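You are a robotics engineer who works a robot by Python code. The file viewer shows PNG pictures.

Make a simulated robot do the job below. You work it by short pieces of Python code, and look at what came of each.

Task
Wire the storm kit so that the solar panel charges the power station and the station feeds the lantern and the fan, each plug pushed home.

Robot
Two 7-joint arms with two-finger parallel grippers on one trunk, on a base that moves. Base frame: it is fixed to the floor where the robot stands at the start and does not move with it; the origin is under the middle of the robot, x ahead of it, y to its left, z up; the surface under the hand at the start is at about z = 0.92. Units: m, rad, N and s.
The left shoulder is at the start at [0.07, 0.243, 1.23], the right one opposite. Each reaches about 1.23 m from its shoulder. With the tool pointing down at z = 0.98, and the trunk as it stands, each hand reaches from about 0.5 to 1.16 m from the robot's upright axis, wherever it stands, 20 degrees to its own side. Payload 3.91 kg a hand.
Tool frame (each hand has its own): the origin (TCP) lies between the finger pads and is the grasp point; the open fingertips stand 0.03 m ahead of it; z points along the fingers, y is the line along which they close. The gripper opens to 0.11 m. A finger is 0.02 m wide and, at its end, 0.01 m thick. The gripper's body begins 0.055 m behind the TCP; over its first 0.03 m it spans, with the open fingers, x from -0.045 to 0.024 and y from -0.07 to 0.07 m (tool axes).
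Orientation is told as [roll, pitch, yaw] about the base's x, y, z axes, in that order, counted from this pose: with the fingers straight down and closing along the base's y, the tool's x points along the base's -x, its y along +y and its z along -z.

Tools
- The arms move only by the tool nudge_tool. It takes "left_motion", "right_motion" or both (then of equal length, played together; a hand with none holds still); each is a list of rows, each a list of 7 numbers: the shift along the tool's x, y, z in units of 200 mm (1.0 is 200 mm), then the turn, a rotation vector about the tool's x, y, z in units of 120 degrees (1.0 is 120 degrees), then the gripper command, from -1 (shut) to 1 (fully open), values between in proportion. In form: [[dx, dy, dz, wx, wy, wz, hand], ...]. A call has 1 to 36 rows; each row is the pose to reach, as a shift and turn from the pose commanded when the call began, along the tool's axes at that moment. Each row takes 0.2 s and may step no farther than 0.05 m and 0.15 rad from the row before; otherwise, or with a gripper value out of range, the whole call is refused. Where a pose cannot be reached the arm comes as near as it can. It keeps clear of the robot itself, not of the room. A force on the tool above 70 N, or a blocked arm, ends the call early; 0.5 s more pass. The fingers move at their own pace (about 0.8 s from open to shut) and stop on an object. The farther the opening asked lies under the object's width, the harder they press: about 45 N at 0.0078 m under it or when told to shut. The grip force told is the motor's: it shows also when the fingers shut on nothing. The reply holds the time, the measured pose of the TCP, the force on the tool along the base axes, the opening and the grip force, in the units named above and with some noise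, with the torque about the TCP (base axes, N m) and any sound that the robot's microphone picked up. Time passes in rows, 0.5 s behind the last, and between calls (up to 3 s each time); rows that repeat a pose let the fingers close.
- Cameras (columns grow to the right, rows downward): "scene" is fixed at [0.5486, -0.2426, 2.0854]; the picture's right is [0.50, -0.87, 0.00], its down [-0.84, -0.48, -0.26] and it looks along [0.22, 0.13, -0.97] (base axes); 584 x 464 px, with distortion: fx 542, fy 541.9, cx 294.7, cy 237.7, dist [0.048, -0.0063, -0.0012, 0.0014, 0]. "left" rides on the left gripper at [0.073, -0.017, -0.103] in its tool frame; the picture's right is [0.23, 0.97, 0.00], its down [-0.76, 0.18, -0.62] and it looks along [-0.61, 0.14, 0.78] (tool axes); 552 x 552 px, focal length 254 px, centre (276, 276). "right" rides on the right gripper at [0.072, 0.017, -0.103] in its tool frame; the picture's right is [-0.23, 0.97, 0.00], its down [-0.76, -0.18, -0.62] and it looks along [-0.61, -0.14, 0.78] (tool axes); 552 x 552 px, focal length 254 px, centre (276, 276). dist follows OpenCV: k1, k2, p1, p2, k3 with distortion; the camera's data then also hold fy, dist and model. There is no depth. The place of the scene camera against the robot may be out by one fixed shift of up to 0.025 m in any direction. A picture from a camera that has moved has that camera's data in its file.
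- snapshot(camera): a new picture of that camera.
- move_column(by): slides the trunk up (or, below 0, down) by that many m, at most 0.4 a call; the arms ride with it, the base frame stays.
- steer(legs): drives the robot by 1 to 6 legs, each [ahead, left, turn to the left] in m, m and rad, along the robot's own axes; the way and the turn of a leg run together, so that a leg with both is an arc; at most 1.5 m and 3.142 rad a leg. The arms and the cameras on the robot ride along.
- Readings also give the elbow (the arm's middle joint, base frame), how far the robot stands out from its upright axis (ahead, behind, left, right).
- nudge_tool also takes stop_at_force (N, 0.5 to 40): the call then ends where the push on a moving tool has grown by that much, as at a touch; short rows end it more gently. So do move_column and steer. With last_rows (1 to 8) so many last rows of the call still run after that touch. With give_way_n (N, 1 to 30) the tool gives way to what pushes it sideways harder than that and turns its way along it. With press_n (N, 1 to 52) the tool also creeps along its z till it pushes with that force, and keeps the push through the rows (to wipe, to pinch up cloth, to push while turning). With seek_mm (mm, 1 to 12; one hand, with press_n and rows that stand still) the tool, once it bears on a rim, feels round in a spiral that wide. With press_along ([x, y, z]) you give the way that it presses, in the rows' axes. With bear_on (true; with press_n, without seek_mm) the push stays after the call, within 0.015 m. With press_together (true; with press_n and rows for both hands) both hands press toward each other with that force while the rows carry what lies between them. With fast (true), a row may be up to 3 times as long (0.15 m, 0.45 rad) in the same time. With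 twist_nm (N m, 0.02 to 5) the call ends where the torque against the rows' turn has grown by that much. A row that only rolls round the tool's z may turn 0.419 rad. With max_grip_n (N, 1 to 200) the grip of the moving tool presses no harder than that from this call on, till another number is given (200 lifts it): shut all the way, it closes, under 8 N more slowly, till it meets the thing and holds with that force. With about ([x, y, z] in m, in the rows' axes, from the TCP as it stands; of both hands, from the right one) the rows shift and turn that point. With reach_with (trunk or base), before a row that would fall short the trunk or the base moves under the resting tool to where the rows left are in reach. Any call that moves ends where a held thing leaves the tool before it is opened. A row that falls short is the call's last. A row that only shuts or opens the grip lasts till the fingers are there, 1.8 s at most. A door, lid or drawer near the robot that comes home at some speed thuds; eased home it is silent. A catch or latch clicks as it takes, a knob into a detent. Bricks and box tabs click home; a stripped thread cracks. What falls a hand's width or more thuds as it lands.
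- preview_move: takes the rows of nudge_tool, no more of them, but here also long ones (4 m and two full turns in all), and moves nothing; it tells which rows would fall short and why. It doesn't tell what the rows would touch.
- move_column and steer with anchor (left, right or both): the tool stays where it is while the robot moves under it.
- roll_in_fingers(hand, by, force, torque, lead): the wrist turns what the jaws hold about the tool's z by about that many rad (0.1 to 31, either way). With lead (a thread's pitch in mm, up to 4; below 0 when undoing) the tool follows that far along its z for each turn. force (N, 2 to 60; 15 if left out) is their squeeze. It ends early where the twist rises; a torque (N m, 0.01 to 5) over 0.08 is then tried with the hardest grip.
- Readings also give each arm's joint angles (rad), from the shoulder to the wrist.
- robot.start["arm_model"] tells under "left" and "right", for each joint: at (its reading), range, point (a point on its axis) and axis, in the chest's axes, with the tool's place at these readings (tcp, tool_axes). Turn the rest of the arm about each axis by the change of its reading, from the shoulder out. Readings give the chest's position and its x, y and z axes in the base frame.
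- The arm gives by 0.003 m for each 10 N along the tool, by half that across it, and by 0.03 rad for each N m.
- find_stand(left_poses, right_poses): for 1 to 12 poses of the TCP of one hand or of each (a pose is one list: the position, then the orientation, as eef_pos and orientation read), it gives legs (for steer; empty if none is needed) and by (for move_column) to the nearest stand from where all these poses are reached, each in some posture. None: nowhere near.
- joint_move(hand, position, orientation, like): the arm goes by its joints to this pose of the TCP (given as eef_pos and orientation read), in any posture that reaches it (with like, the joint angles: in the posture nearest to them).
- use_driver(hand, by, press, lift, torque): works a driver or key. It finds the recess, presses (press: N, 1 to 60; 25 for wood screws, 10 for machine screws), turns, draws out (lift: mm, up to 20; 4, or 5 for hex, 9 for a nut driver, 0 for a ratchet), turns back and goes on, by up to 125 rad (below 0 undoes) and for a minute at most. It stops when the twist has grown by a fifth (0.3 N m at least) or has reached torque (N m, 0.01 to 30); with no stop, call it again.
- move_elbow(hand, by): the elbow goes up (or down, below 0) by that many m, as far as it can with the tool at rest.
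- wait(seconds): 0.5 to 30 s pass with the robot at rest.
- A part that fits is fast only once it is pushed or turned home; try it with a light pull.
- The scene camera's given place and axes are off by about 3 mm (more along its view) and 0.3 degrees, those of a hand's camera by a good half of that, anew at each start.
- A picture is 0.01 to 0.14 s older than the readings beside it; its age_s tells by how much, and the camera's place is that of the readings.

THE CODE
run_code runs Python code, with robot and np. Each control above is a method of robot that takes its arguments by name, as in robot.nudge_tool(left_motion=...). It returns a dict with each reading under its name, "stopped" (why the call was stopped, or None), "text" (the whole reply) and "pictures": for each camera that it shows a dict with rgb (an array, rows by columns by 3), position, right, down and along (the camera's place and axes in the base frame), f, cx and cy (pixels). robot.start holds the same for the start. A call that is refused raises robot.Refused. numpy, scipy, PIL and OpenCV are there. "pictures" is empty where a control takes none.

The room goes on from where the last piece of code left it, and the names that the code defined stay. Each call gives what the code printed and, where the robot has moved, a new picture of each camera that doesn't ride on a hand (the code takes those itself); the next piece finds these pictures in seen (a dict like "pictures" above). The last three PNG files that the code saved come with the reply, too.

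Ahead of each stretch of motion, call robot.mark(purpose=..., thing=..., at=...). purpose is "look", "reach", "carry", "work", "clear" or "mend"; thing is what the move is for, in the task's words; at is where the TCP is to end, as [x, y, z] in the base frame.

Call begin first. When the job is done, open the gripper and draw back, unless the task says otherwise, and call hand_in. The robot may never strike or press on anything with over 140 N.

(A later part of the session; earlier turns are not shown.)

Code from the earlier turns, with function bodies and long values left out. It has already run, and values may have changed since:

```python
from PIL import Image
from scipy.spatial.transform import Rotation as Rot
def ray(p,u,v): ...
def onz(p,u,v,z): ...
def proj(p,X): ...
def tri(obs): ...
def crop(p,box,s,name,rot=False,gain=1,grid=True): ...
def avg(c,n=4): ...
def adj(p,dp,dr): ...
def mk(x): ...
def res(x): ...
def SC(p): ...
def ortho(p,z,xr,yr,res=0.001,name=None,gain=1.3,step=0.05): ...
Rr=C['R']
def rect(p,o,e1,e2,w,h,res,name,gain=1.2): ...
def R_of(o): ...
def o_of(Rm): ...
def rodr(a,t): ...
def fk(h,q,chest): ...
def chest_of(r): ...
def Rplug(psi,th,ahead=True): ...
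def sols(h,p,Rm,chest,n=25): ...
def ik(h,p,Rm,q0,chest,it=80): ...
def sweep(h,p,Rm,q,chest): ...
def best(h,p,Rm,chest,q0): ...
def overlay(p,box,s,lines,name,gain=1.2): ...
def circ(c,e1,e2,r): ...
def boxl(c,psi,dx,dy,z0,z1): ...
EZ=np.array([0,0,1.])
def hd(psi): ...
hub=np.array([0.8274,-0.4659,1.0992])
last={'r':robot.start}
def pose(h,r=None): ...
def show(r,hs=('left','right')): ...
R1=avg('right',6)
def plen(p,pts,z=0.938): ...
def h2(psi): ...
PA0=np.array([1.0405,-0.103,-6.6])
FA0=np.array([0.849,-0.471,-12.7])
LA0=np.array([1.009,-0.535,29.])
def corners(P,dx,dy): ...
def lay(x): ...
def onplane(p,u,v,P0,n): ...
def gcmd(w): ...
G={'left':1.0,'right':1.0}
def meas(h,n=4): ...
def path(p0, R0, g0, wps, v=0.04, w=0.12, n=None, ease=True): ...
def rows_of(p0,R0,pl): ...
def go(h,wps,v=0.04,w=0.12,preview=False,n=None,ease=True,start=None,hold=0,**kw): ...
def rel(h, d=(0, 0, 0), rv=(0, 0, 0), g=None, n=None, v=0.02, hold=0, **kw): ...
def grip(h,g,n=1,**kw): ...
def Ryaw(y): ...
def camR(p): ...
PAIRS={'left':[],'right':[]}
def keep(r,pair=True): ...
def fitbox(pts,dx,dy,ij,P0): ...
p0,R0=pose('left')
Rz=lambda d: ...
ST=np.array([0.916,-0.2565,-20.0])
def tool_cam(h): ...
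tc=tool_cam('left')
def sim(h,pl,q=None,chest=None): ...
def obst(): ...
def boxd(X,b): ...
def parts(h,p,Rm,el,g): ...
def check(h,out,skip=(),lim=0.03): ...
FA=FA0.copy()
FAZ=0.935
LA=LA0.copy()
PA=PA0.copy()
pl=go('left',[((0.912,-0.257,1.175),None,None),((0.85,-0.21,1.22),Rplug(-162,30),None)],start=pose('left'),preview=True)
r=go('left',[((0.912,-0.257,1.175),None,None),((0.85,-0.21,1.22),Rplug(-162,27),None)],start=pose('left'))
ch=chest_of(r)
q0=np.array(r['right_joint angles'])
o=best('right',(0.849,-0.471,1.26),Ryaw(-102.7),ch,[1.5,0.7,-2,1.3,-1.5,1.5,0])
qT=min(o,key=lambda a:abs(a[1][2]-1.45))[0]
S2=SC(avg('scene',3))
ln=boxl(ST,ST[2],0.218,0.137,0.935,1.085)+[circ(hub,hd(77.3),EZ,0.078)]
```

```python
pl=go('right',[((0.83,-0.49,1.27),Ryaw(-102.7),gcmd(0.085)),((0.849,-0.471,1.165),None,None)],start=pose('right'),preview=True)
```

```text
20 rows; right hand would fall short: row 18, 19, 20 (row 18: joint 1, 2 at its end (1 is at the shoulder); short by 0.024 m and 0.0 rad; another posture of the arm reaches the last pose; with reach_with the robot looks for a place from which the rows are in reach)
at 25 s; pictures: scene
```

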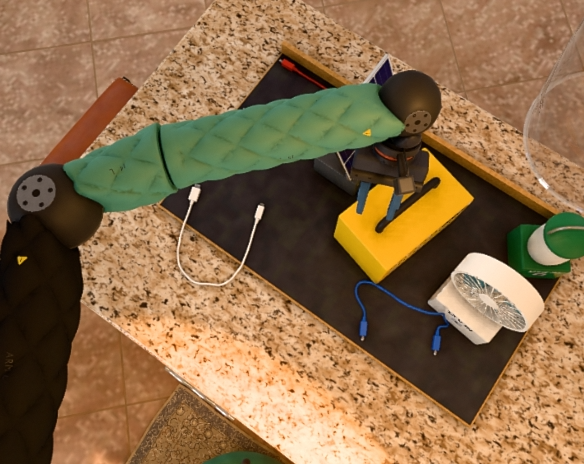

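```python
robot.mark(purpose='reach',thing='fan',at=[0.849,-0.471,1.165])
o=best('right',(0.845,-0.48,1.30),Ryaw(-102.7),ch,[1.5,0.7,-2,1.3,-1.5,1.5,0])
qT=min(o,key=lambda a:abs(a[1][2]-1.50))[0];print(qT)
try:
    r=keep(robot.joint_move(hand='right',position=[0.845,-0.48,1.30],orientation=[0,0,float(np.radians(-102.7))],like=[float(x) for x in qT]));show(r)
    R2=avg('right',3)
    a=hd(-12.7);b=hd(77.3)
    ln=[circ(hub,b,EZ,0.078),circ(hub+0.045*a,b,EZ,0.078)]+boxl(hub+0.022*a,-12.7,0.11,0.13,0.935,1.0)
    overlay(R2,(0,0,552,400),2,ln,'a.png')
except robot.Refused as e: print(e)
```

```text
[ 1.8766  0.6156 -1.8093  1.5767 -1.323   1.513  -0.4226]
t 30.2 stopped: stopped (right hand): the arm was blocked; the commanded pose is now the measured one
  left [ 0.843  -0.1999  1.2216] [-0.1 26.9 18. ] F [-1.6, 2.2, -0.5] T [-0.11, -0.05, 0.05] w 0.0395 gf 0.1 
     q [1.557, 0.508, -1.52, 1.328, -1.168, 1.812, -1.944] el [0.5593, 0.1423, 1.3762]
  right [ 0.5957 -0.9059  1.3165] [ 21.8  15.1 -56.9] F [-0.1, 2.6, 3.7] T [-0.31, 0.0, -0.07] w 0.1098 gf 0.1 
     q [0.44, 1.724, -0.368, 1.909, -1.035, 1.302, -1.861] el [0.0756, -1.1093, 1.4568]
  | the right forearm leant on something, up to 135 N
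  | hardest press of base, trunk or arm so far: 132 N
  | stops so far: 2, the hardest at 84 N
  | stopped (right hand): the arm was blocked; the commanded pose is now the measured one
at 30 s; hardest press of base, trunk or arm so far: 132 N; pictures: scene, a.png
```

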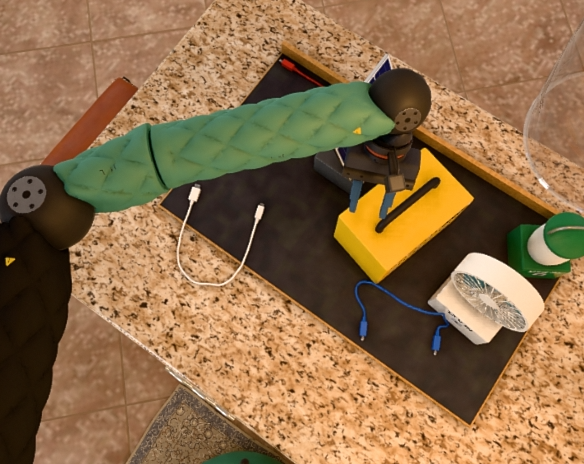

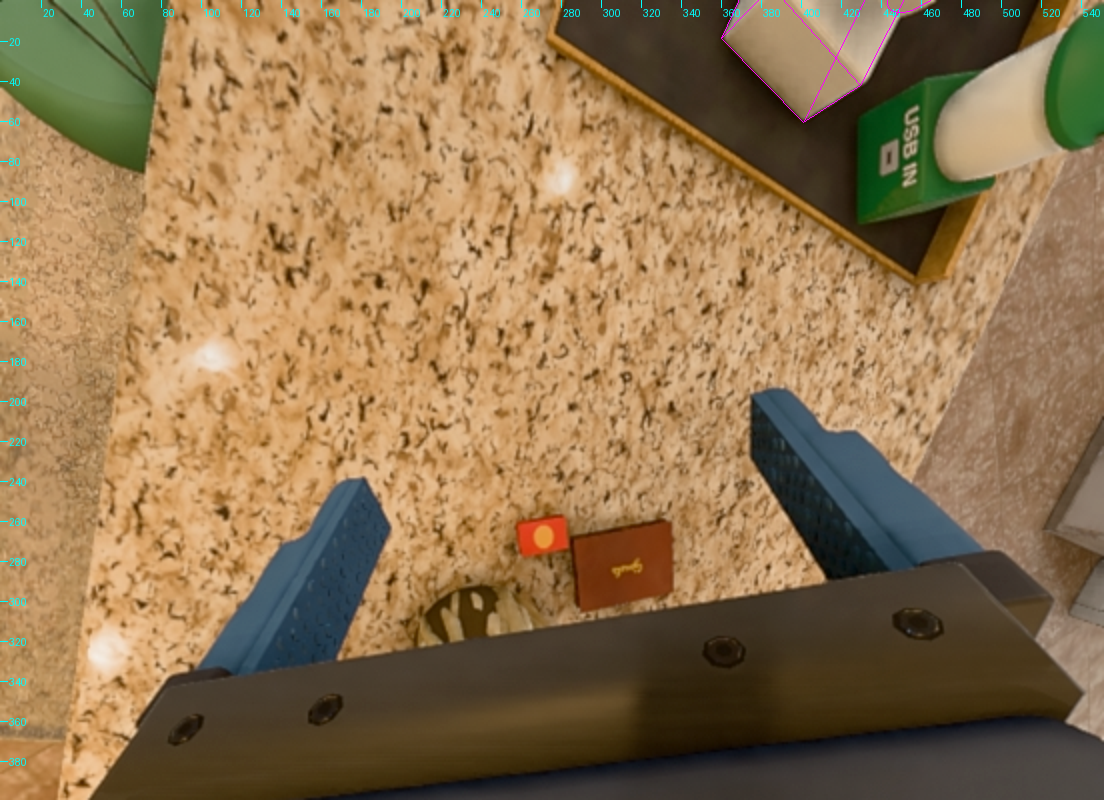

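```python
print(last['r']['text'])
Image.fromarray(np.hstack([avg('left',2)['rgb'],avg('right',2)['rgb']])).resize((1656,828),Image.BICUBIC).save('a.png')
ch=chest_of(last['r']);p,Rm,pts,_=fk('right',last['r']['right_joint angles'],ch);print(p,pts)
print([onz(R2,u,v,0.92) for u,v in [(80,0),(55,200),(33,390)]])
print([onz(R2,u,v,0.0) for u,v in [(0,0),(0,200),(0,380),(30,380),(70,85)]])
```

```text
clock: 30.2
left_eef_pos: [0.843, -0.1999, 1.2216]
left_orientation: [-0.001, 0.469, 0.315]
left_force: [-1.6, 2.2, -0.5]
left_ft_torque: [-0.11, -0.05, 0.05]
left_gripper_width: 0.0395
left_finger_force: 0.1
left_joint angles: [1.557, 0.508, -1.52, 1.328, -1.168, 1.812, -1.944]
left_elbow: [0.5593, 0.1423, 1.3762]
right_eef_pos: [0.5957, -0.9059, 1.3165]
right_orientation: [0.381, 0.263, -0.993]
right_force: [-0.1, 2.6, 3.7]
right_ft_torque: [-0.31, 0.0, -0.07]
right_gripper_width: 0.1098
right_finger_force: 0.1
right_joint angles: [0.44, 1.724, -0.368, 1.909, -1.035, 1.302, -1.861]
right_elbow: [0.0756, -1.1093, 1.4568]
the right forearm leant on something, up to 135 N
trunk travel left (down, up): [-0.824, 0.116]
robot x, y, heading: [-0.0035, -0.3343, 0.001]
stands out: [0.992, 0.27, 0.583, 0.836]
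chest position: [-0.0019, -0.3094, 1.3781]
chest axes: [[1.0, 0.0033, 0.0014], [-0.0033, 0.9998, -0.0171], [-0.0015, 0.0171, 0.9999]]
hardest press of base, trunk or arm so far: 132 N
stops so far: 2, the hardest at 84 N
stopped (right hand): the arm was blocked; the commanded pose is now the measured one
[ 0.585  -0.903   1.3232] [[ 0.0576 -0.4633  1.3823]
 [ 0.0579 -0.55    1.3839]
 [ 0.0476 -0.7099  1.4092]
 [ 0.0606 -1.085   1.4713]
 [ 0.224  -1.0754  1.4827]
 [ 0.5497 -0.9805  1.493 ]
 [ 0.56   -0.958   1.4439]]
[array([ 0.3667, -0.664 ,  0.92  ]), array([ 0.345 , -0.9439,  0.92  ]), array([ 0.3193, -1.3093,  0.92  ])]
[array([-0.2086, -0.3775,  0.    ]), array([-0.2202, -1.1006,  0.    ]), array([-0.2348, -2.0105,  0.    ]), array([-0.1132, -2.0101,  0.    ]), array([ 0.0105, -0.5765,  0.    ])]
at 30 s; hardest press of base, trunk or arm so far: 132 N; pictures: a.png
```

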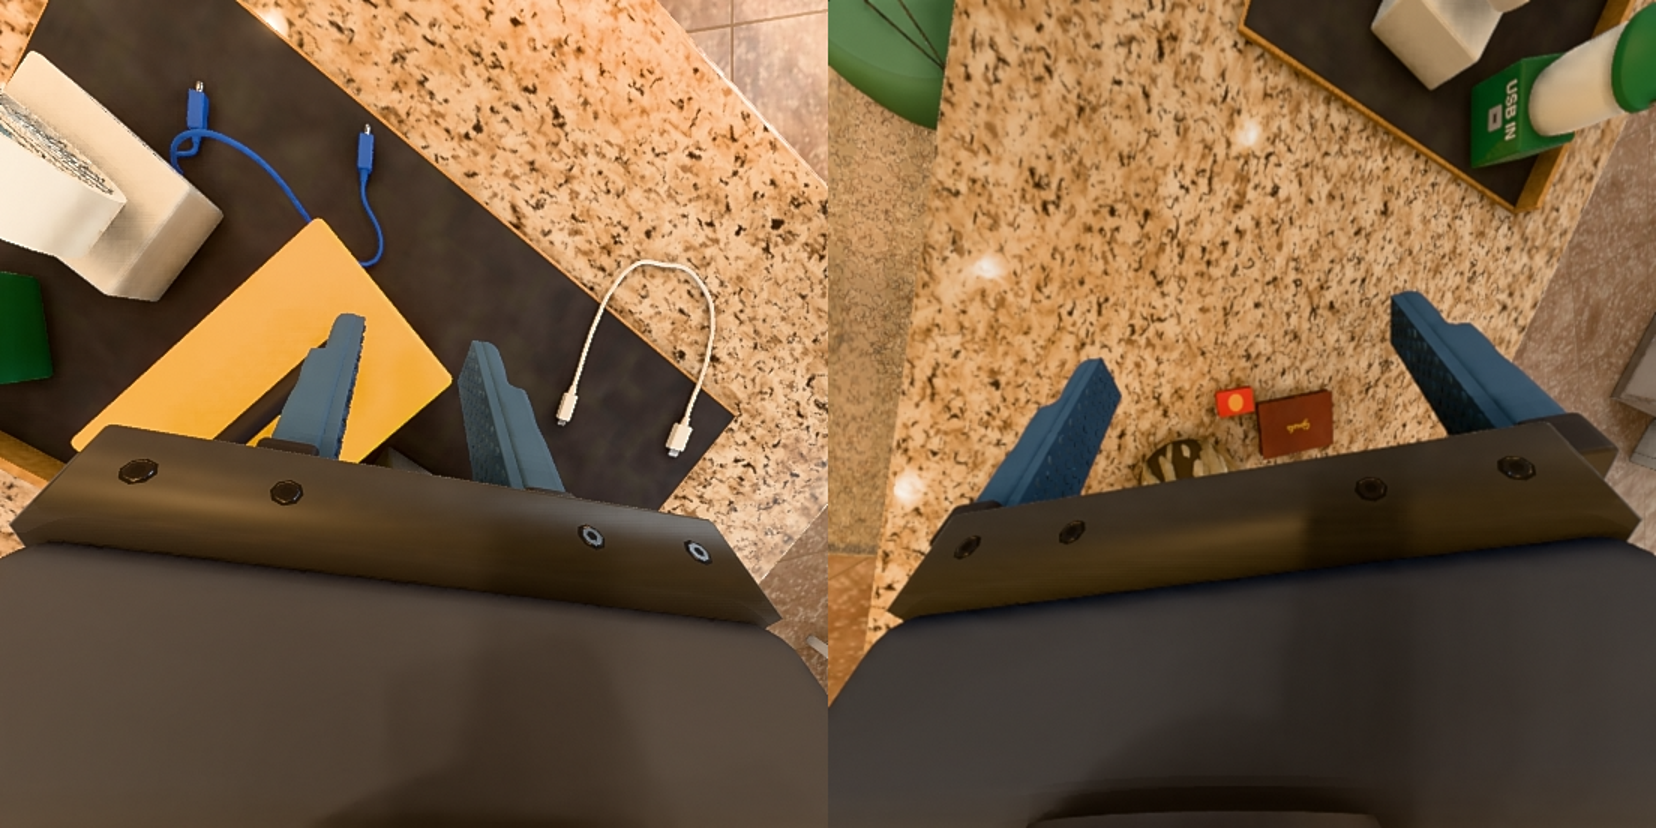

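```python
robot.mark(purpose='mend',thing='fan',at=[0.622,-0.737,1.352])
like=[-0.344,2.169,0.407,2.096,-1.08,1.295,-2.459+1.0]
try:
    r=keep(robot.joint_move(hand='right',position=[0.618,-0.73,1.355],orientation=[0,0,-1.0],like=like));show(r);print(r['chest position'],r['chest axes'],r['robot x, y, heading'])
except robot.Refused as e: print(e)
```

```text
t 31.6 stopped: stopped (right hand): the arm was blocked (forearm on something outside); the commanded pose is now the measured one
  left [ 0.8465 -0.2104  1.2226] [ 0.3 26.8 18. ] F [0.2, -0.1, 0.2] T [-0.03, 0.02, 0.02] w 0.0395 gf 0.1 
     q [1.559, 0.545, -1.511, 1.37, -1.164, 1.805, -1.944] el [0.5511, 0.1586, 1.3753]
  right [ 0.5875 -0.8922  1.3119] [ 21.9  15.5 -57.1] F [0.0, 0.9, 0.2] T [0.02, -0.02, -0.01] w 0.1098 gf 0.0 
     q [0.461, 1.766, -0.374, 2.009, -1.035, 1.257, -1.785] el [0.0598, -1.111, 1.4758]
  | the right forearm leant on something, up to 121 N
  | hardest press of base, trunk or arm so far: 132 N
  | stops so far: 3, the hardest at 84 N
  | stopped (right hand): the arm was blocked (forearm on something outside); the commanded pose is now the measured one
[0.0112, -0.3375, 1.3784] [[1.0, 0.0025, -0.0079], [-0.0025, 1.0, 0.0026], [0.0079, -0.0026, 1.0]] [-0.0036, -0.3346, -0.0]
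at 32 s; hardest press of base, trunk or arm so far: 132 N; pictures: scene
```

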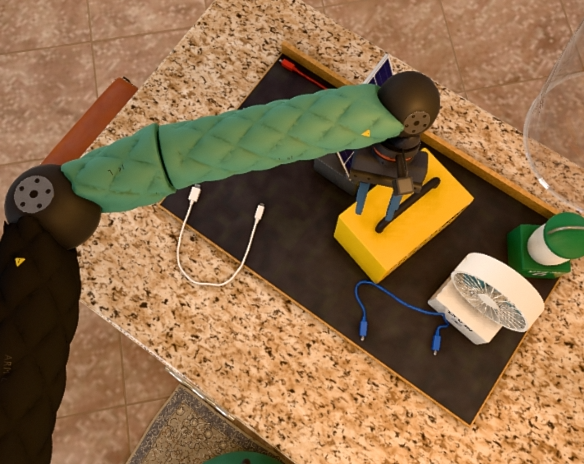

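```python
try:
    r=keep(robot.joint_move(hand='right',position=[0.622,-0.735,1.352],orientation=[0,0,-1.0],like=like));show(r);print(r['chest position'],r['chest axes'],r['robot x, y, heading'])
except robot.Refused as e: print(e)
```

```text
t 35.9 stopped: None
  left [ 0.8472 -0.2108  1.2202] [ 0.5 26.8 18. ] F [0.9, 0.7, -0.2] T [0.01, 0.0, 0.03] w 0.0395 gf 0.1 
     q [1.559, 0.543, -1.511, 1.374, -1.162, 1.805, -1.941] el [0.5511, 0.1586, 1.3753]
  right [ 0.6223 -0.7344  1.353 ] [ -0.1   0.2 -57.5] F [0.7, 0.3, -0.3] T [-0.01, 0.0, 0.0] w 0.1098 gf 0.0 
     q [-0.339, 2.175, 0.4, 2.094, -1.073, 1.293, -1.459] el [0.2117, -1.0115, 1.6659]
  | hardest press of base, trunk or arm so far: 132 N
  | stops so far: 3, the hardest at 84 N
[0.0139, -0.3359, 1.3775] [[1.0, 0.0026, -0.0093], [-0.0026, 1.0, 0.0018], [0.0093, -0.0018, 1.0]] [-0.0036, -0.3346, -0.0]
at 36 s; hardest press of base, trunk or arm so far: 132 N; pictures: scene
```

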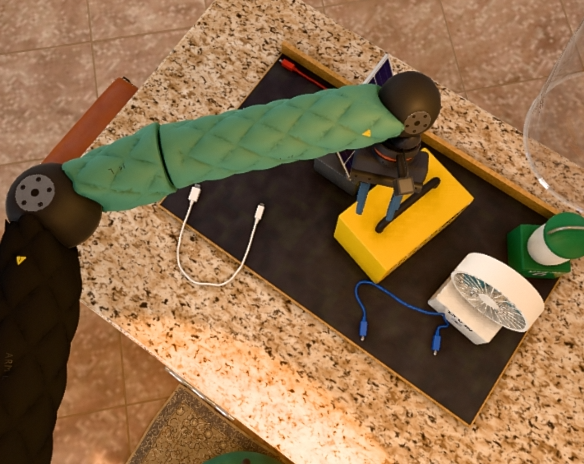

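```python
ch=chest_of(last['r']);q0=np.array(last['r']['right_joint angles'])
def Rfan(tilt,yaw=-102.7):
    return Rot.from_rotvec(hd(yaw+90)*np.radians(tilt)).as_matrix()@Ryaw(yaw)
print(Rfan(20)[:,2])
for dz in (0,-0.05,-0.08):
  for tilt in (0,15,25):
    c2=(ch[0]+[0.011,0,dz-0.007],ch[1])
    pl=path(*pose('right'),1,[((0.83,-0.51,1.25),Rfan(tilt),0.5),((0.849,-0.471,1.165),None,None)])
    o=sim('right',pl,chest=c2)
    pl2=path(*pl[-1][:2],1,[((0.845,-0.59,1.175),None,None),((0.62,-0.6,1.175),None,None),((0.53,-0.55,1.15),None,None)])
    o2=sim('right',pl2,q=o[-1][0],chest=c2)
    print(dz,tilt,'err %.3f'%max(a[1] for a in o),np.round(o[-1][0],2),np.round(o[-1][2],2),'| park',np.round(o2[len(o2)//2][2],2),np.round(o2[-1][2],2),np.round(o2[-1][0],2))
for tilt in (15,25):
    pl=go('right',[((0.83,-0.51,1.25),Rfan(tilt),gcmd(0.085)),((0.849,-0.471,1.165),None,None)],start=pose('right'),preview=True)
```

```text
[ 0.0752  0.3337 -0.9397]
0 0 err 0.037 [-1.13  2.55  0.94  1.71 -1.24  1.11 -0.42] [ 0.52 -0.85  1.55] | park [ 0.42 -0.95  1.56] [ 0.4  -0.97  1.57] [-0.93  2.27  0.76  2.4  -1.5   1.09 -0.  ]
0 15 err 0.006 [-1.13  2.55  0.89  1.68 -1.08  0.9  -0.54] [ 0.52 -0.86  1.55] | park [ 0.39 -0.99  1.55] [ 0.35 -1.01  1.56] [-0.87  2.16  0.66  2.42 -1.5   0.85 -0.1 ]
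0 25 err 0.000 [-1.09  2.55  0.8   1.69 -0.86  0.72 -0.72] [ 0.51 -0.86  1.56] | park [ 0.38 -0.99  1.57] [ 0.33 -1.    1.61] [-0.7   2.22  0.42  2.43 -1.4   0.53 -0.24]
-0.05 0 err 0.024 [-1.13  2.55  1.02  1.67 -1.23  1.22 -0.42] [ 0.51 -0.85  1.5 ] | park [ 0.41 -0.97  1.5 ] [ 0.37 -1.    1.51] [-0.93  2.2   0.9   2.4  -1.42  1.22 -0.04]
-0.05 15 err 0.000 [-1.09  2.55  0.92  1.66 -1.04  0.97 -0.55] [ 0.51 -0.85  1.52] | park [ 0.38 -0.99  1.51] [ 0.32 -1.02  1.51] [-0.8   2.13  0.73  2.43 -1.39  0.93 -0.15]
-0.05 25 err 0.000 [-1.02  2.55  0.79  1.69 -0.81  0.76 -0.73] [ 0.49 -0.86  1.54] | park [ 0.36 -0.99  1.54] [ 0.3  -1.01  1.57] [-0.61  2.19  0.45  2.44 -1.26  0.62 -0.31]
-0.08 0 err 0.017 [-1.13  2.55  1.07  1.65 -1.22  1.28 -0.43] [ 0.51 -0.85  1.47] | park [ 0.41 -0.97  1.47] [ 0.37 -1.    1.47] [-0.93  2.17  0.98  2.4  -1.37  1.29 -0.05]
-0.08 15 err 0.000 [-1.05  2.55  0.93  1.66 -1.01  1.   -0.56] [ 0.5  -0.85  1.5 ] | park [ 0.37 -0.99  1.49] [ 0.31 -1.02  1.49] [-0.75  2.12  0.75  2.42 -1.32  0.97 -0.18]
-0.08 25 err 0.000 [-0.98  2.55  0.8   1.68 -0.78  0.8  -0.73] [ 0.48 -0.86  1.53] | park [ 0.35 -0.99  1.52] [ 0.28 -1.01  1.54] [-0.56  2.17  0.48  2.43 -1.19  0.67 -0.34]
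12 rows; every row is in reach
12 rows; every row is in reach
at 36 s; hardest press of base, trunk or arm so far: 132 N; pictures: scene
```

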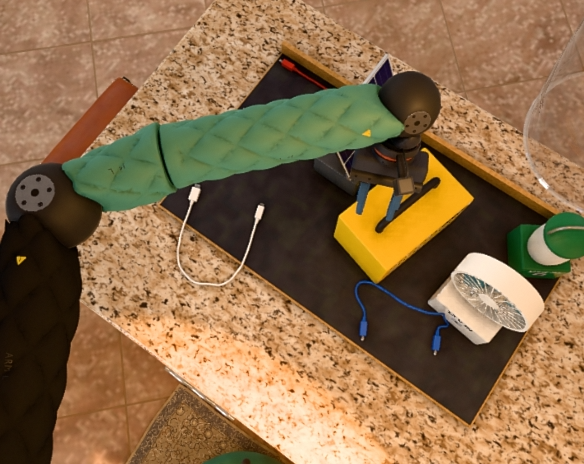

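```python
Rf=Rplug(-102.7,20);pf=np.array([0.849,-0.471,1.160])
robot.mark(purpose='reach',thing='fan',at=[float(x) for x in pf])
wp=[(pf-0.11*Rf[:,2]+[0,0.04,-0.02],Rf,gcmd(0.08)),(pf-0.06*Rf[:,2],None,None)]
pl=go('left',wp,start=pose('left'),preview=True);check('left',sim('left',pl))
r=go('left',wp,start=pose('left'));show(r,['left'])
L3=avg('left',3)
a=hd(-12.7);b=hd(77.3)
ln=[circ(hub,b,EZ,0.078),circ(hub+0.045*a,b,EZ,0.078)]+boxl(hub+0.022*a,-12.7,0.11,0.13,0.935,1.0)
overlay(L3,(0,0,552,400),2,ln,'a.png')
```

```text
12 rows; every row is in reach
rows 12 max ik err 0.0001 end q [ 1.6   0.3  -1.59  1.38 -1.31  1.31 -0.75] elbow [0.6  0.03 1.39] close: {}
t 39.1 stopped: None
  left [ 0.8535 -0.4514  1.2182] [ 0.2 20.5 77.5] F [-0.3, 1.0, -0.1] T [0.02, -0.01, 0.01] w 0.0797 gf 0.0 
     q [1.607, 0.316, -1.571, 1.415, -1.309, 1.311, -0.723] el [0.5922, 0.0445, 1.3959]
  | left joints allow a turn about the tool's z of: [2.269, -4.363]
  | hardest press of base, trunk or arm so far: 132 N
  | stops so far: 3, the hardest at 84 N
at 39 s; hardest press of base, trunk or arm so far: 132 N; pictures: scene, a.png
```

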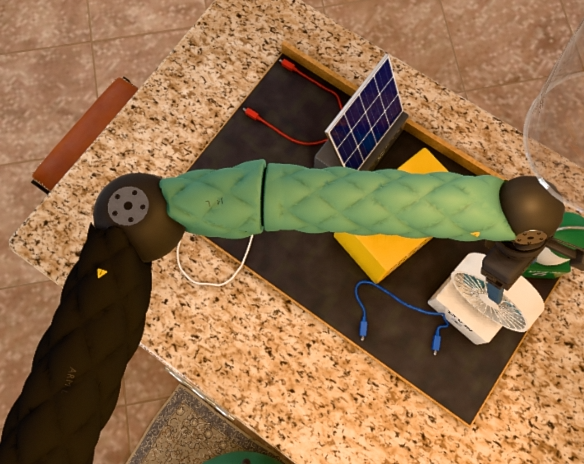

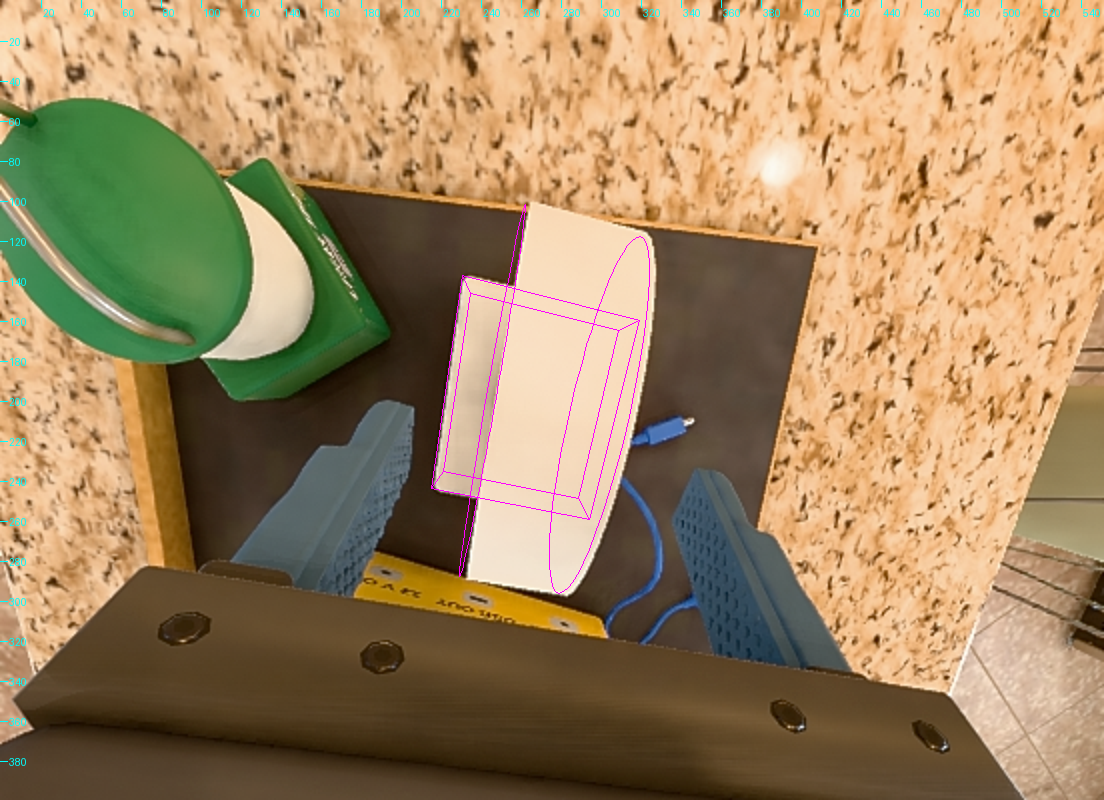

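```python
def mpose(h):
    # TCP pose from the (noise-free) camera pose and the averaged mount
    t=np.mean([a for a,b in PAIRS[h][-60:]],0);Rm=Rot.from_matrix([b for a,b in PAIRS[h][-60:]]).mean().as_matrix()
    p=robot.snapshot(camera=h)['pictures'][h];Rt=camR(p)@Rm.T
    return p['position']-Rt@t,Rt
meas=mpose
print(len(PAIRS['left']),np.mean([a for a,b in PAIRS['left']],0),np.std([a for a,b in PAIRS['left']],0),np.median([a for a,b in PAIRS['left']],0))
r=go('left',[(pf+[-0.0005,0,0],Rf,gcmd(0.065))],v=0.025);show(r,['left'])
r=grip('left',-1);show(r,['left'])
robot.mark(purpose='carry',thing='fan',at=[0.55,-0.555,1.145])
r=rel('left',(0,0,0.016),n=4,stop_at_force=30,hold=1);show(r,['left']);print(mpose('left')[0])
```

```text
15 [ 0.0722 -0.0165 -0.1036] [0.0006 0.0016 0.0008] [ 0.0721 -0.0167 -0.1038]
t 40.3 stopped: None
  left [ 0.8486 -0.4695  1.1603] [ 0.3 19.9 77.3] F [-0.6, -0.9, 0.2] T [0.03, 0.01, 0.0] w 0.0646 gf 0.1 
     q [1.553, 0.29, -1.607, 1.408, -1.36, 1.253, -0.716] el [0.5985, 0.0275, 1.3719]
  | left joints allow a turn about the tool's z of: [2.269, -4.189]
  | hardest press of base, trunk or arm so far: 132 N
  | stops so far: 3, the hardest at 84 N
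t 41.4 stopped: None
  left [ 0.8482 -0.4702  1.16  ] [-0.1 19.6 77.5] F [-2.8, 1.7, -0.4] T [-0.03, 0.05, -0.01] w 0.0435 gf 45.1 
     q [1.553, 0.288, -1.611, 1.408, -1.365, 1.251, -0.712] el [0.5995, 0.0303, 1.3671]
  | left joints allow a turn about the tool's z of: [2.269, -4.189]
  | hardest press of base, trunk or arm so far: 132 N
  | stops so far: 3, the hardest at 84 N
t 43.5 stopped: None
  left [ 0.8489 -0.4703  1.1753] [-0.1 19.6 77.5] F [0.5, 0.1, -12.1] T [-0.04, 0.0, -0.03] w 0.0435 gf 45.0 
     q [1.569, 0.29, -1.6, 1.415, -1.356, 1.269, -0.705] el [0.5976, 0.0276, 1.3814]
  | left joints allow a turn about the tool's z of: [2.269, -4.189]
  | hardest press of base, trunk or arm so far: 132 N
  | stops so far: 3, the hardest at 84 N
[ 0.8484 -0.4704  1.1756]
at 44 s; hardest press of base, trunk or arm so far: 132 N; pictures: scene
```

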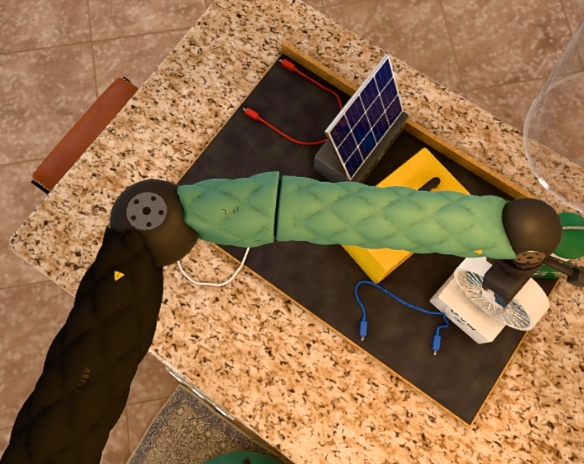

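```python
wp=[((0.842,-0.545,1.176),None,None),((0.80,-0.572,1.176),None,None),((0.66,-0.57,1.172),None,None),((0.56,-0.555,1.168),None,None),((0.553,-0.553,1.151),None,None)]
pl=go('left',wp,v=0.025,preview=True);check('left',sim('left',pl),skip=('fanbase','fanhead'))
r=go('left',wp,v=0.025);show(r,['left'])
if not r['stopped'] and r['left_finger_force']>30:
    r=rel('left',(0,0,-0.012),n=4,stop_at_force=9,ease=False);show(r,['left']);print(mpose('left')[0])
```

```text
17 rows; every row is in reach
rows 17 max ik err 0.0002 end q [ 1.6   0.25 -1.69  1.98 -1.57  1.11 -0.07] elbow [0.61 0.   1.39] close: {}
t 47.3 stopped: None
  left [ 0.5533 -0.5536  1.1505] [-0.1 19.6 77.5] F [-0.4, 1.4, -12.0] T [0.05, 0.0, 0.0] w 0.0435 gf 45.1 
     q [1.618, 0.251, -1.693, 1.997, -1.567, 1.107, -0.054] el [0.6025, 0.0096, 1.3935]
  | left joints allow a turn about the tool's z of: [2.793, -3.142]
  | hardest press of base, trunk or arm so far: 132 N
  | stops so far: 3, the hardest at 84 N
t 48.6 stopped: stopped in row 4 (left hand): the force on the tool changed by as much as was asked; the commanded pose now lies on the row's line, as far along as the tool got
  left [ 0.5536 -0.5515  1.1477] [ 0.  19.6 77.6] F [-0.2, 0.3, -10.3] T [0.02, 0.0, 0.03] w 0.0435 gf 44.9 
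     q [1.613, 0.251, -1.695, 1.995, -1.569, 1.107, -0.058] el [0.6038, 0.0105, 1.3913]
  | left joints allow a turn about the tool's z of: [2.793, -4.363]
  | hardest press of base, trunk or arm so far: 132 N
  | stops so far: 3, the hardest at 84 N
  | stopped in row 4 (left hand): the force on the tool changed by as much as was asked; the commanded pose now lies on the row's line, as far along as the tool got
[ 0.5549 -0.5537  1.1481]
at 49 s; hardest press of base, trunk or arm so far: 132 N; pictures: scene
```

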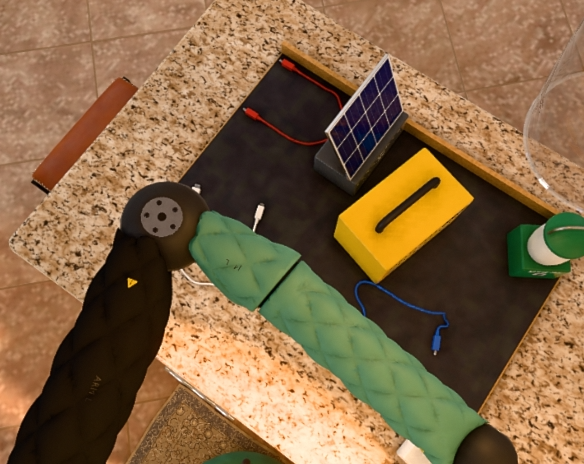

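```python
r=rel('left',(0,0,-0.002),n=1,ease=False);show(r,['left'])
robot.mark(purpose='clear',thing='fan',at=[0.56,-0.53,1.215])
r=grip('left',gcmd(0.075))
FA=np.array([0.5545,-0.554,-12.6]);FAZ=0.922
S3=SC(avg('scene',3))
bB=[onz(S3,*u,0.941) for u in [(436,352),(437.5,334)]];print(bB)
bB=[onz(L3,*u,0.941) for u in [(345,211),(324,218.5)]];print(bB)
pB=np.array([0.742,-0.448,0.941]);RB=Rplug(-162,35)
p0,R0=mpose('left')
wp=[(p0-0.065*R0[:,2],None,None),((0.66,-0.49,1.20),Rplug(-135,28),gcmd(0.05)),(pB-0.11*RB[:,2],RB,gcmd(0.04))]
pl=go('left',wp,preview=True);check('left',sim('left',pl))
crop(S3,(340,260,480,380),7,'a.png',gain=1.3)
```

```text
t 49.2 stopped: None
  left [ 0.5529 -0.5524  1.1469] [-0.2 19.6 77.5] F [-2.0, -1.8, -7.5] T [0.0, -0.11, -0.03] w 0.0435 gf 44.8 
     q [1.613, 0.251, -1.696, 1.997, -1.574, 1.105, -0.054] el [0.6038, 0.0105, 1.3913]
  | left joints allow a turn about the tool's z of: [2.793, -2.967]
  | hardest press of base, trunk or arm so far: 132 N
  | stops so far: 3, the hardest at 84 N
[array([ 0.7258, -0.4551,  0.941 ]), array([ 0.7596, -0.4417,  0.941 ])]
[array([ 0.7218, -0.4552,  0.941 ]), array([ 0.7547, -0.4441,  0.941 ])]
14 rows; every row is in reach
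rows 14 max ik err 0.0000 end q [ 1.35  0.22 -1.58  1.17 -1.16  1.62 -1.89] elbow [ 0.59 -0.01  1.26] close: {('fing', 'fanhead'): (np.float64(0.013), 5), ('body', 'station'): (np.float64(0.029), 13)}
at 50 s; hardest press of base, trunk or arm so far: 132 N; pictures: scene, a.png
```

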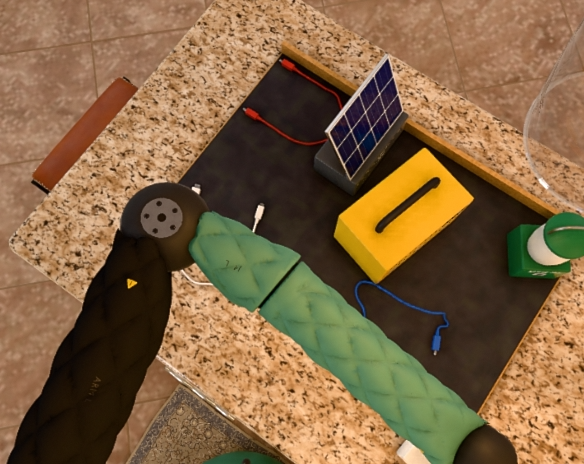

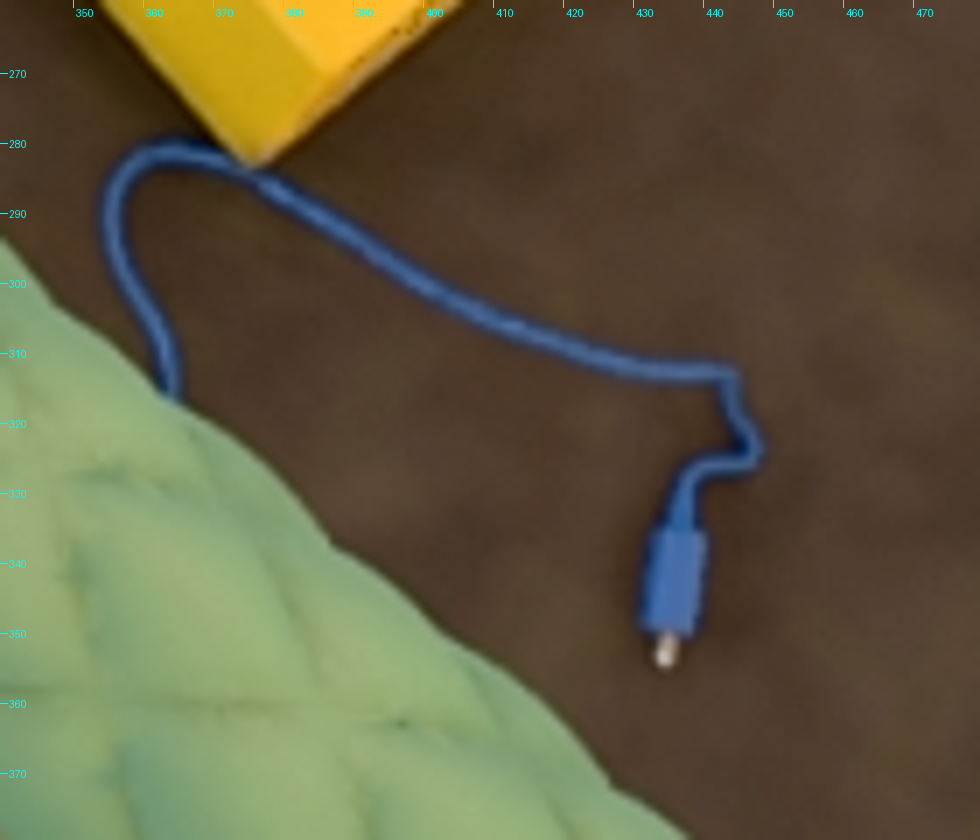

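```python
robot.mark(purpose='reach',thing='blue lead plug',at=[0.755,-0.444,0.96])
wp=[(p0-0.075*R0[:,2],None,None),((0.67,-0.49,1.20),Rplug(-135,28),gcmd(0.05)),(pB-0.105*RB[:,2],RB,gcmd(0.04))]
r=go('left',wp);show(r,['left'])
L4=avg('left',4)
crop(L4,(0,0,552,400),2,'a.png',gain=1.2)
pl=path(*mpose('left'),G['left'],[(pB-0.022*RB[:,2],RB,None)]);check('left',sim('left',pl),lim=0.05)
```

```text
t 54.0 stopped: None
  left [ 0.7979 -0.4279  1.0219] [-0.1 35.2 17.8] F [0.2, 0.3, 1.2] T [0.0, 0.02, 0.0] w 0.0404 gf 0.1 
     q [1.337, 0.241, -1.56, 1.222, -1.185, 1.616, -1.866] el [0.5886, 0.0016, 1.2533]
  | left joints allow a turn about the tool's z of: [1.047, -5.236]
  | hardest press of base, trunk or arm so far: 132 N
  | stops so far: 3, the hardest at 84 N
rows 4 max ik err 0.0001 end q [ 1.27  0.23 -1.6   1.25 -1.23  1.54 -1.85] elbow [ 0.58 -0.01  1.22] close: {('body', 'station'): (np.float64(0.036), 0), ('palm', 'station'): (np.float64(0.034), 0), ('fore', 'handle'): (np.float64(0.03), 1), ('fing', 'mat'): (np.float64(-0.004), 3), ('wrist', 'station'): (np.float64(0.041), 2), ('fore', 'station'): (np.float64(0.011), 3), ('body', 'mat'): (np.float64(0.043), 3)}
at 54 s; hardest press of base, trunk or arm so far: 132 N; pictures: scene, a.png
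```

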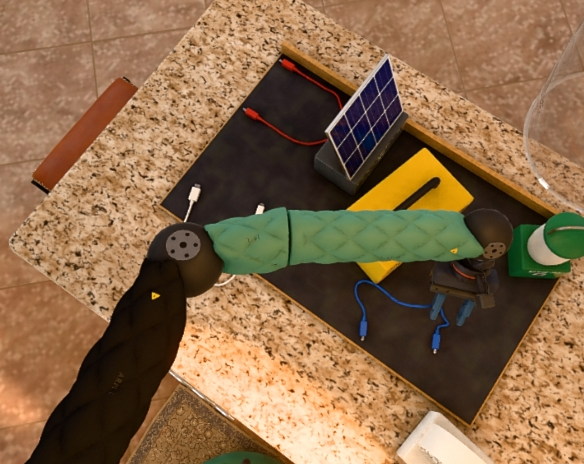

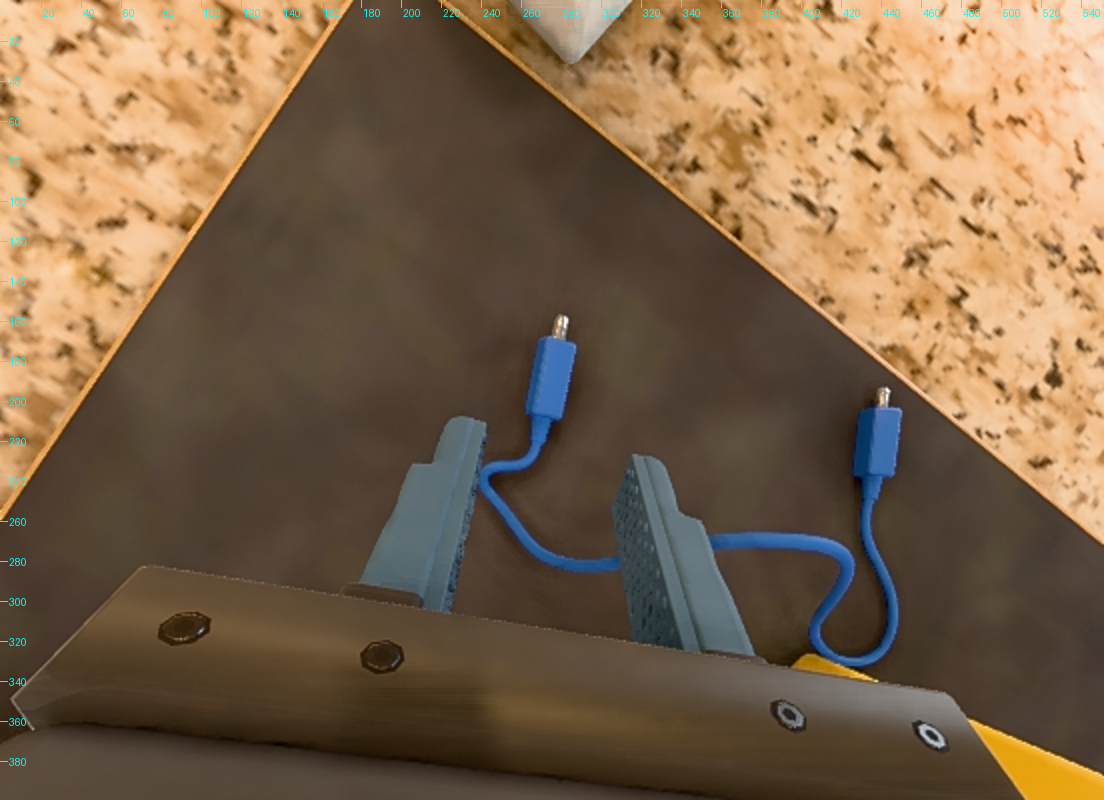

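```python
crop(L4,(240,145,310,235),12,'a.png',gain=1.2)
crop(L3,(305,195,360,230),16,'b.png',gain=1.2)
crop(L4,(410,180,470,260),12,'c.png',gain=1.2)
print(L4['position'],L3['position'])
```

```text
[ 0.8035 -0.4446  1.1491] [ 0.8628 -0.4867  1.3406]
at 54 s; hardest press of base, trunk or arm so far: 132 N; pictures: a.png, b.png, c.png
```

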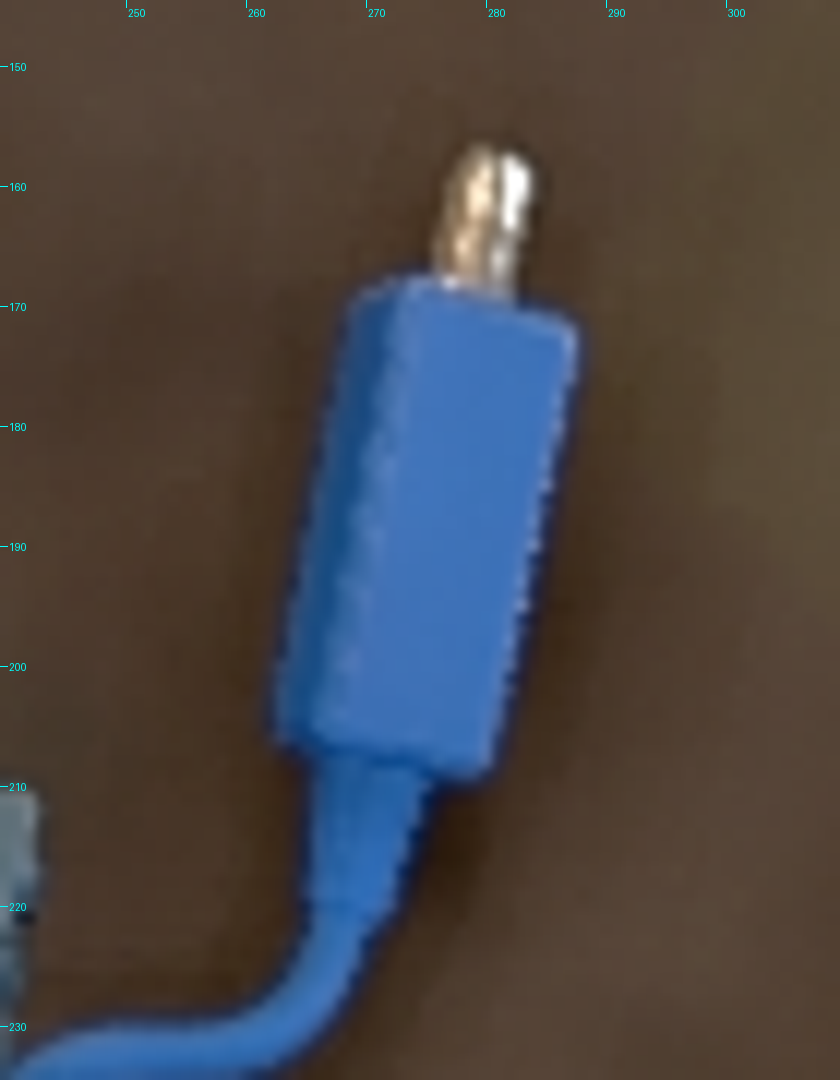

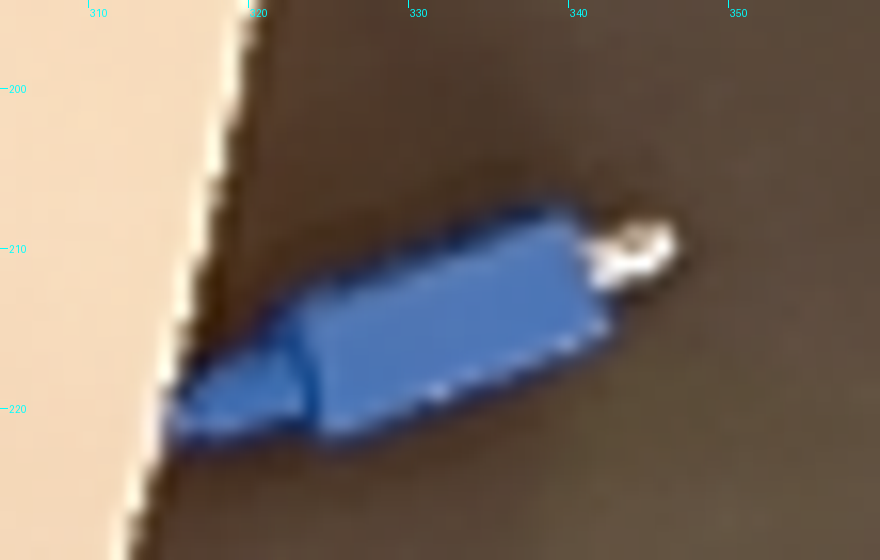

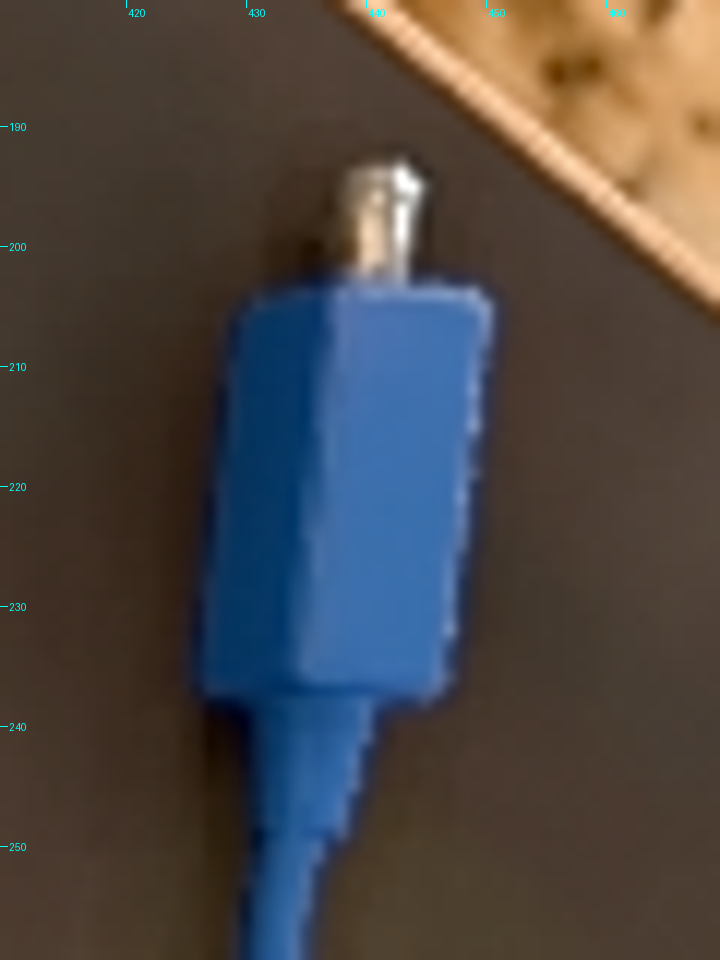

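```python
print('B tip',tri([(L4,280.5,157.3),(L3,346.3,209.3),(S3,434.5,354.3),(R1,435.5,145.5),(Rr,261.5,186.5)]))
print('B relief end',tri([(L4,268.5,220.5),(L3,315.5,220.3),(S3,437.7,328.5)]))
print('A tip',tri([(L4,441.3,193.5),(Rr,329.5,142),(S2,361.5,339.5)]))
for z in (0.941,0.944):
    t=onz(L4,280.5,157.3,z);e=onz(L4,268.5,220.5,z);print(z,t,e,np.degrees(np.arctan2(*(t-e)[1::-1])),np.linalg.norm(t-e))
print([onz(L4,*q,0.949) for q in [(272.5,168),(287.5,171),(265.5,206.5),(280.5,209)]])
# arch
for q in [(241,238),(262,268),(290,283),(360,270),(400,270),(424,282),(407,315),(425,330)]:
    o,d=ray(L4,*q);print(q,[np.round(proj(S3,o+d*(z-o[2])/d[2])[0]) for z in (0.94,0.96,0.98,1.0)])
```

```text
B tip (array([ 0.7184, -0.4559,  0.9395]), [array([0.2, 1.5]), array([0.5, 1.2]), array([-0. ,  1.1]), array([-0.8,  1.4]), array([-0.1, -0. ])])
B relief end (array([ 0.7682, -0.4398,  0.9405]), [array([0.3, 2.2]), array([-0.2,  1. ]), array([0.8, 1.4])])
A tip (array([ 0.6694, -0.3141,  0.9376]), [array([1.9, 3.1]), array([-1.4,  0.5]), array([-0.4,  0.9])])
0.941 [ 0.718  -0.4565  0.941 ] [ 0.7669 -0.4409  0.941 ] -162.32970761377163 0.051250345903397374
0.944 [ 0.7193 -0.4563  0.944 ] [ 0.7674 -0.441   0.944 ] -162.32970761377152 0.05051151343001819
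[array([ 0.7316, -0.4575,  0.949 ]), array([ 0.7275, -0.4464,  0.949 ]), array([ 0.76  , -0.4482,  0.949 ]), array([ 0.7558, -0.4371,  0.949 ])]
(241, 238) [array([449., 324.]), array([452., 322.]), array([455., 321.]), array([457., 319.])]
(262, 268) [array([440., 312.]), array([444., 311.]), array([447., 310.]), array([451., 310.])]
(290, 283) [array([429., 305.]), array([433., 305.]), array([437., 305.]), array([442., 305.])]
(360, 270) [array([399., 310.]), array([406., 309.]), array([412., 308.]), array([419., 308.])]
(400, 270) [array([381., 309.]), array([389., 308.]), array([397., 308.]), array([406., 307.])]
(424, 282) [array([369., 303.]), array([378., 303.]), array([387., 303.]), array([397., 303.])]
(407, 315) [array([377., 289.]), array([385., 290.]), array([394., 291.]), array([402., 292.])]
(425, 330) [array([368., 282.]), array([377., 284.]), array([386., 285.]), array([396., 287.])]
at 54 s; hardest press of base, trunk or arm so far: 132 N; pictures: none, as the robot has not moved
```

```python
r=keep(robot.move_elbow(hand='left',by=0.11));show(r,['left'])
RB=Rplug(-162.3,35);gB=np.array([0.718,-0.4565,0])-0.040*hd(-162.3)+[0,0,0.9645]
wp=[(gB+[0,0,0.012]-0.012*hd(-162.3)*0.4,RB,gcmd(0.03)),(gB+[0,0,0.004],None,None)]
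pl=go('left',wp,v=0.02,preview=True);check('left',sim('left',pl),lim=0.04)
r=go('left',wp,v=0.02);show(r,['left']);print(mpose('left')[0])
L5=avg('left',3);crop(L5,(180,130,380,330),5,'a.png',gain=1.2)
```

```text
t 55.4 stopped: None
  left [ 0.7977 -0.4287  1.0223] [-0.1 35.2 17.8] F [-0.9, 0.1, 0.1] T [0.0, 0.0, 0.01] w 0.0404 gf 0.0 
     q [1.58, 0.194, -1.979, 1.223, -0.82, 1.398, -2.004] el [0.6041, -0.0205, 1.365]
  | hardest press of base, trunk or arm so far: 132 N
  | stops so far: 3, the hardest at 84 N
6 rows; every row is in reach
rows 6 max ik err 0.0002 end q [ 1.52  0.17 -2.01  1.25 -0.85  1.32 -1.99] elbow [ 0.61 -0.03  1.33] close: {('body', 'station'): (np.float64(0.034), 0), ('palm', 'station'): (np.float64(0.035), 0), ('fing', 'mat'): (np.float64(0.006), 5)}
t 57.5 stopped: None
  left [ 0.7559 -0.4456  0.9698] [ 0.3 35.2 18. ] F [0.1, -0.2, -0.8] T [0.01, -0.01, 0.03] w 0.0301 gf 0.1 
     q [1.543, 0.185, -2.009, 1.293, -0.85, 1.307, -1.96] el [0.6063, -0.0233, 1.3412]
  | left joints allow a turn about the tool's z of: [1.047, -5.236]
  | hardest press of base, trunk or arm so far: 132 N
  | stops so far: 3, the hardest at 84 N
[ 0.7547 -0.4457  0.9693]
at 58 s; hardest press of base, trunk or arm so far: 132 N; pictures: scene, a.png
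```

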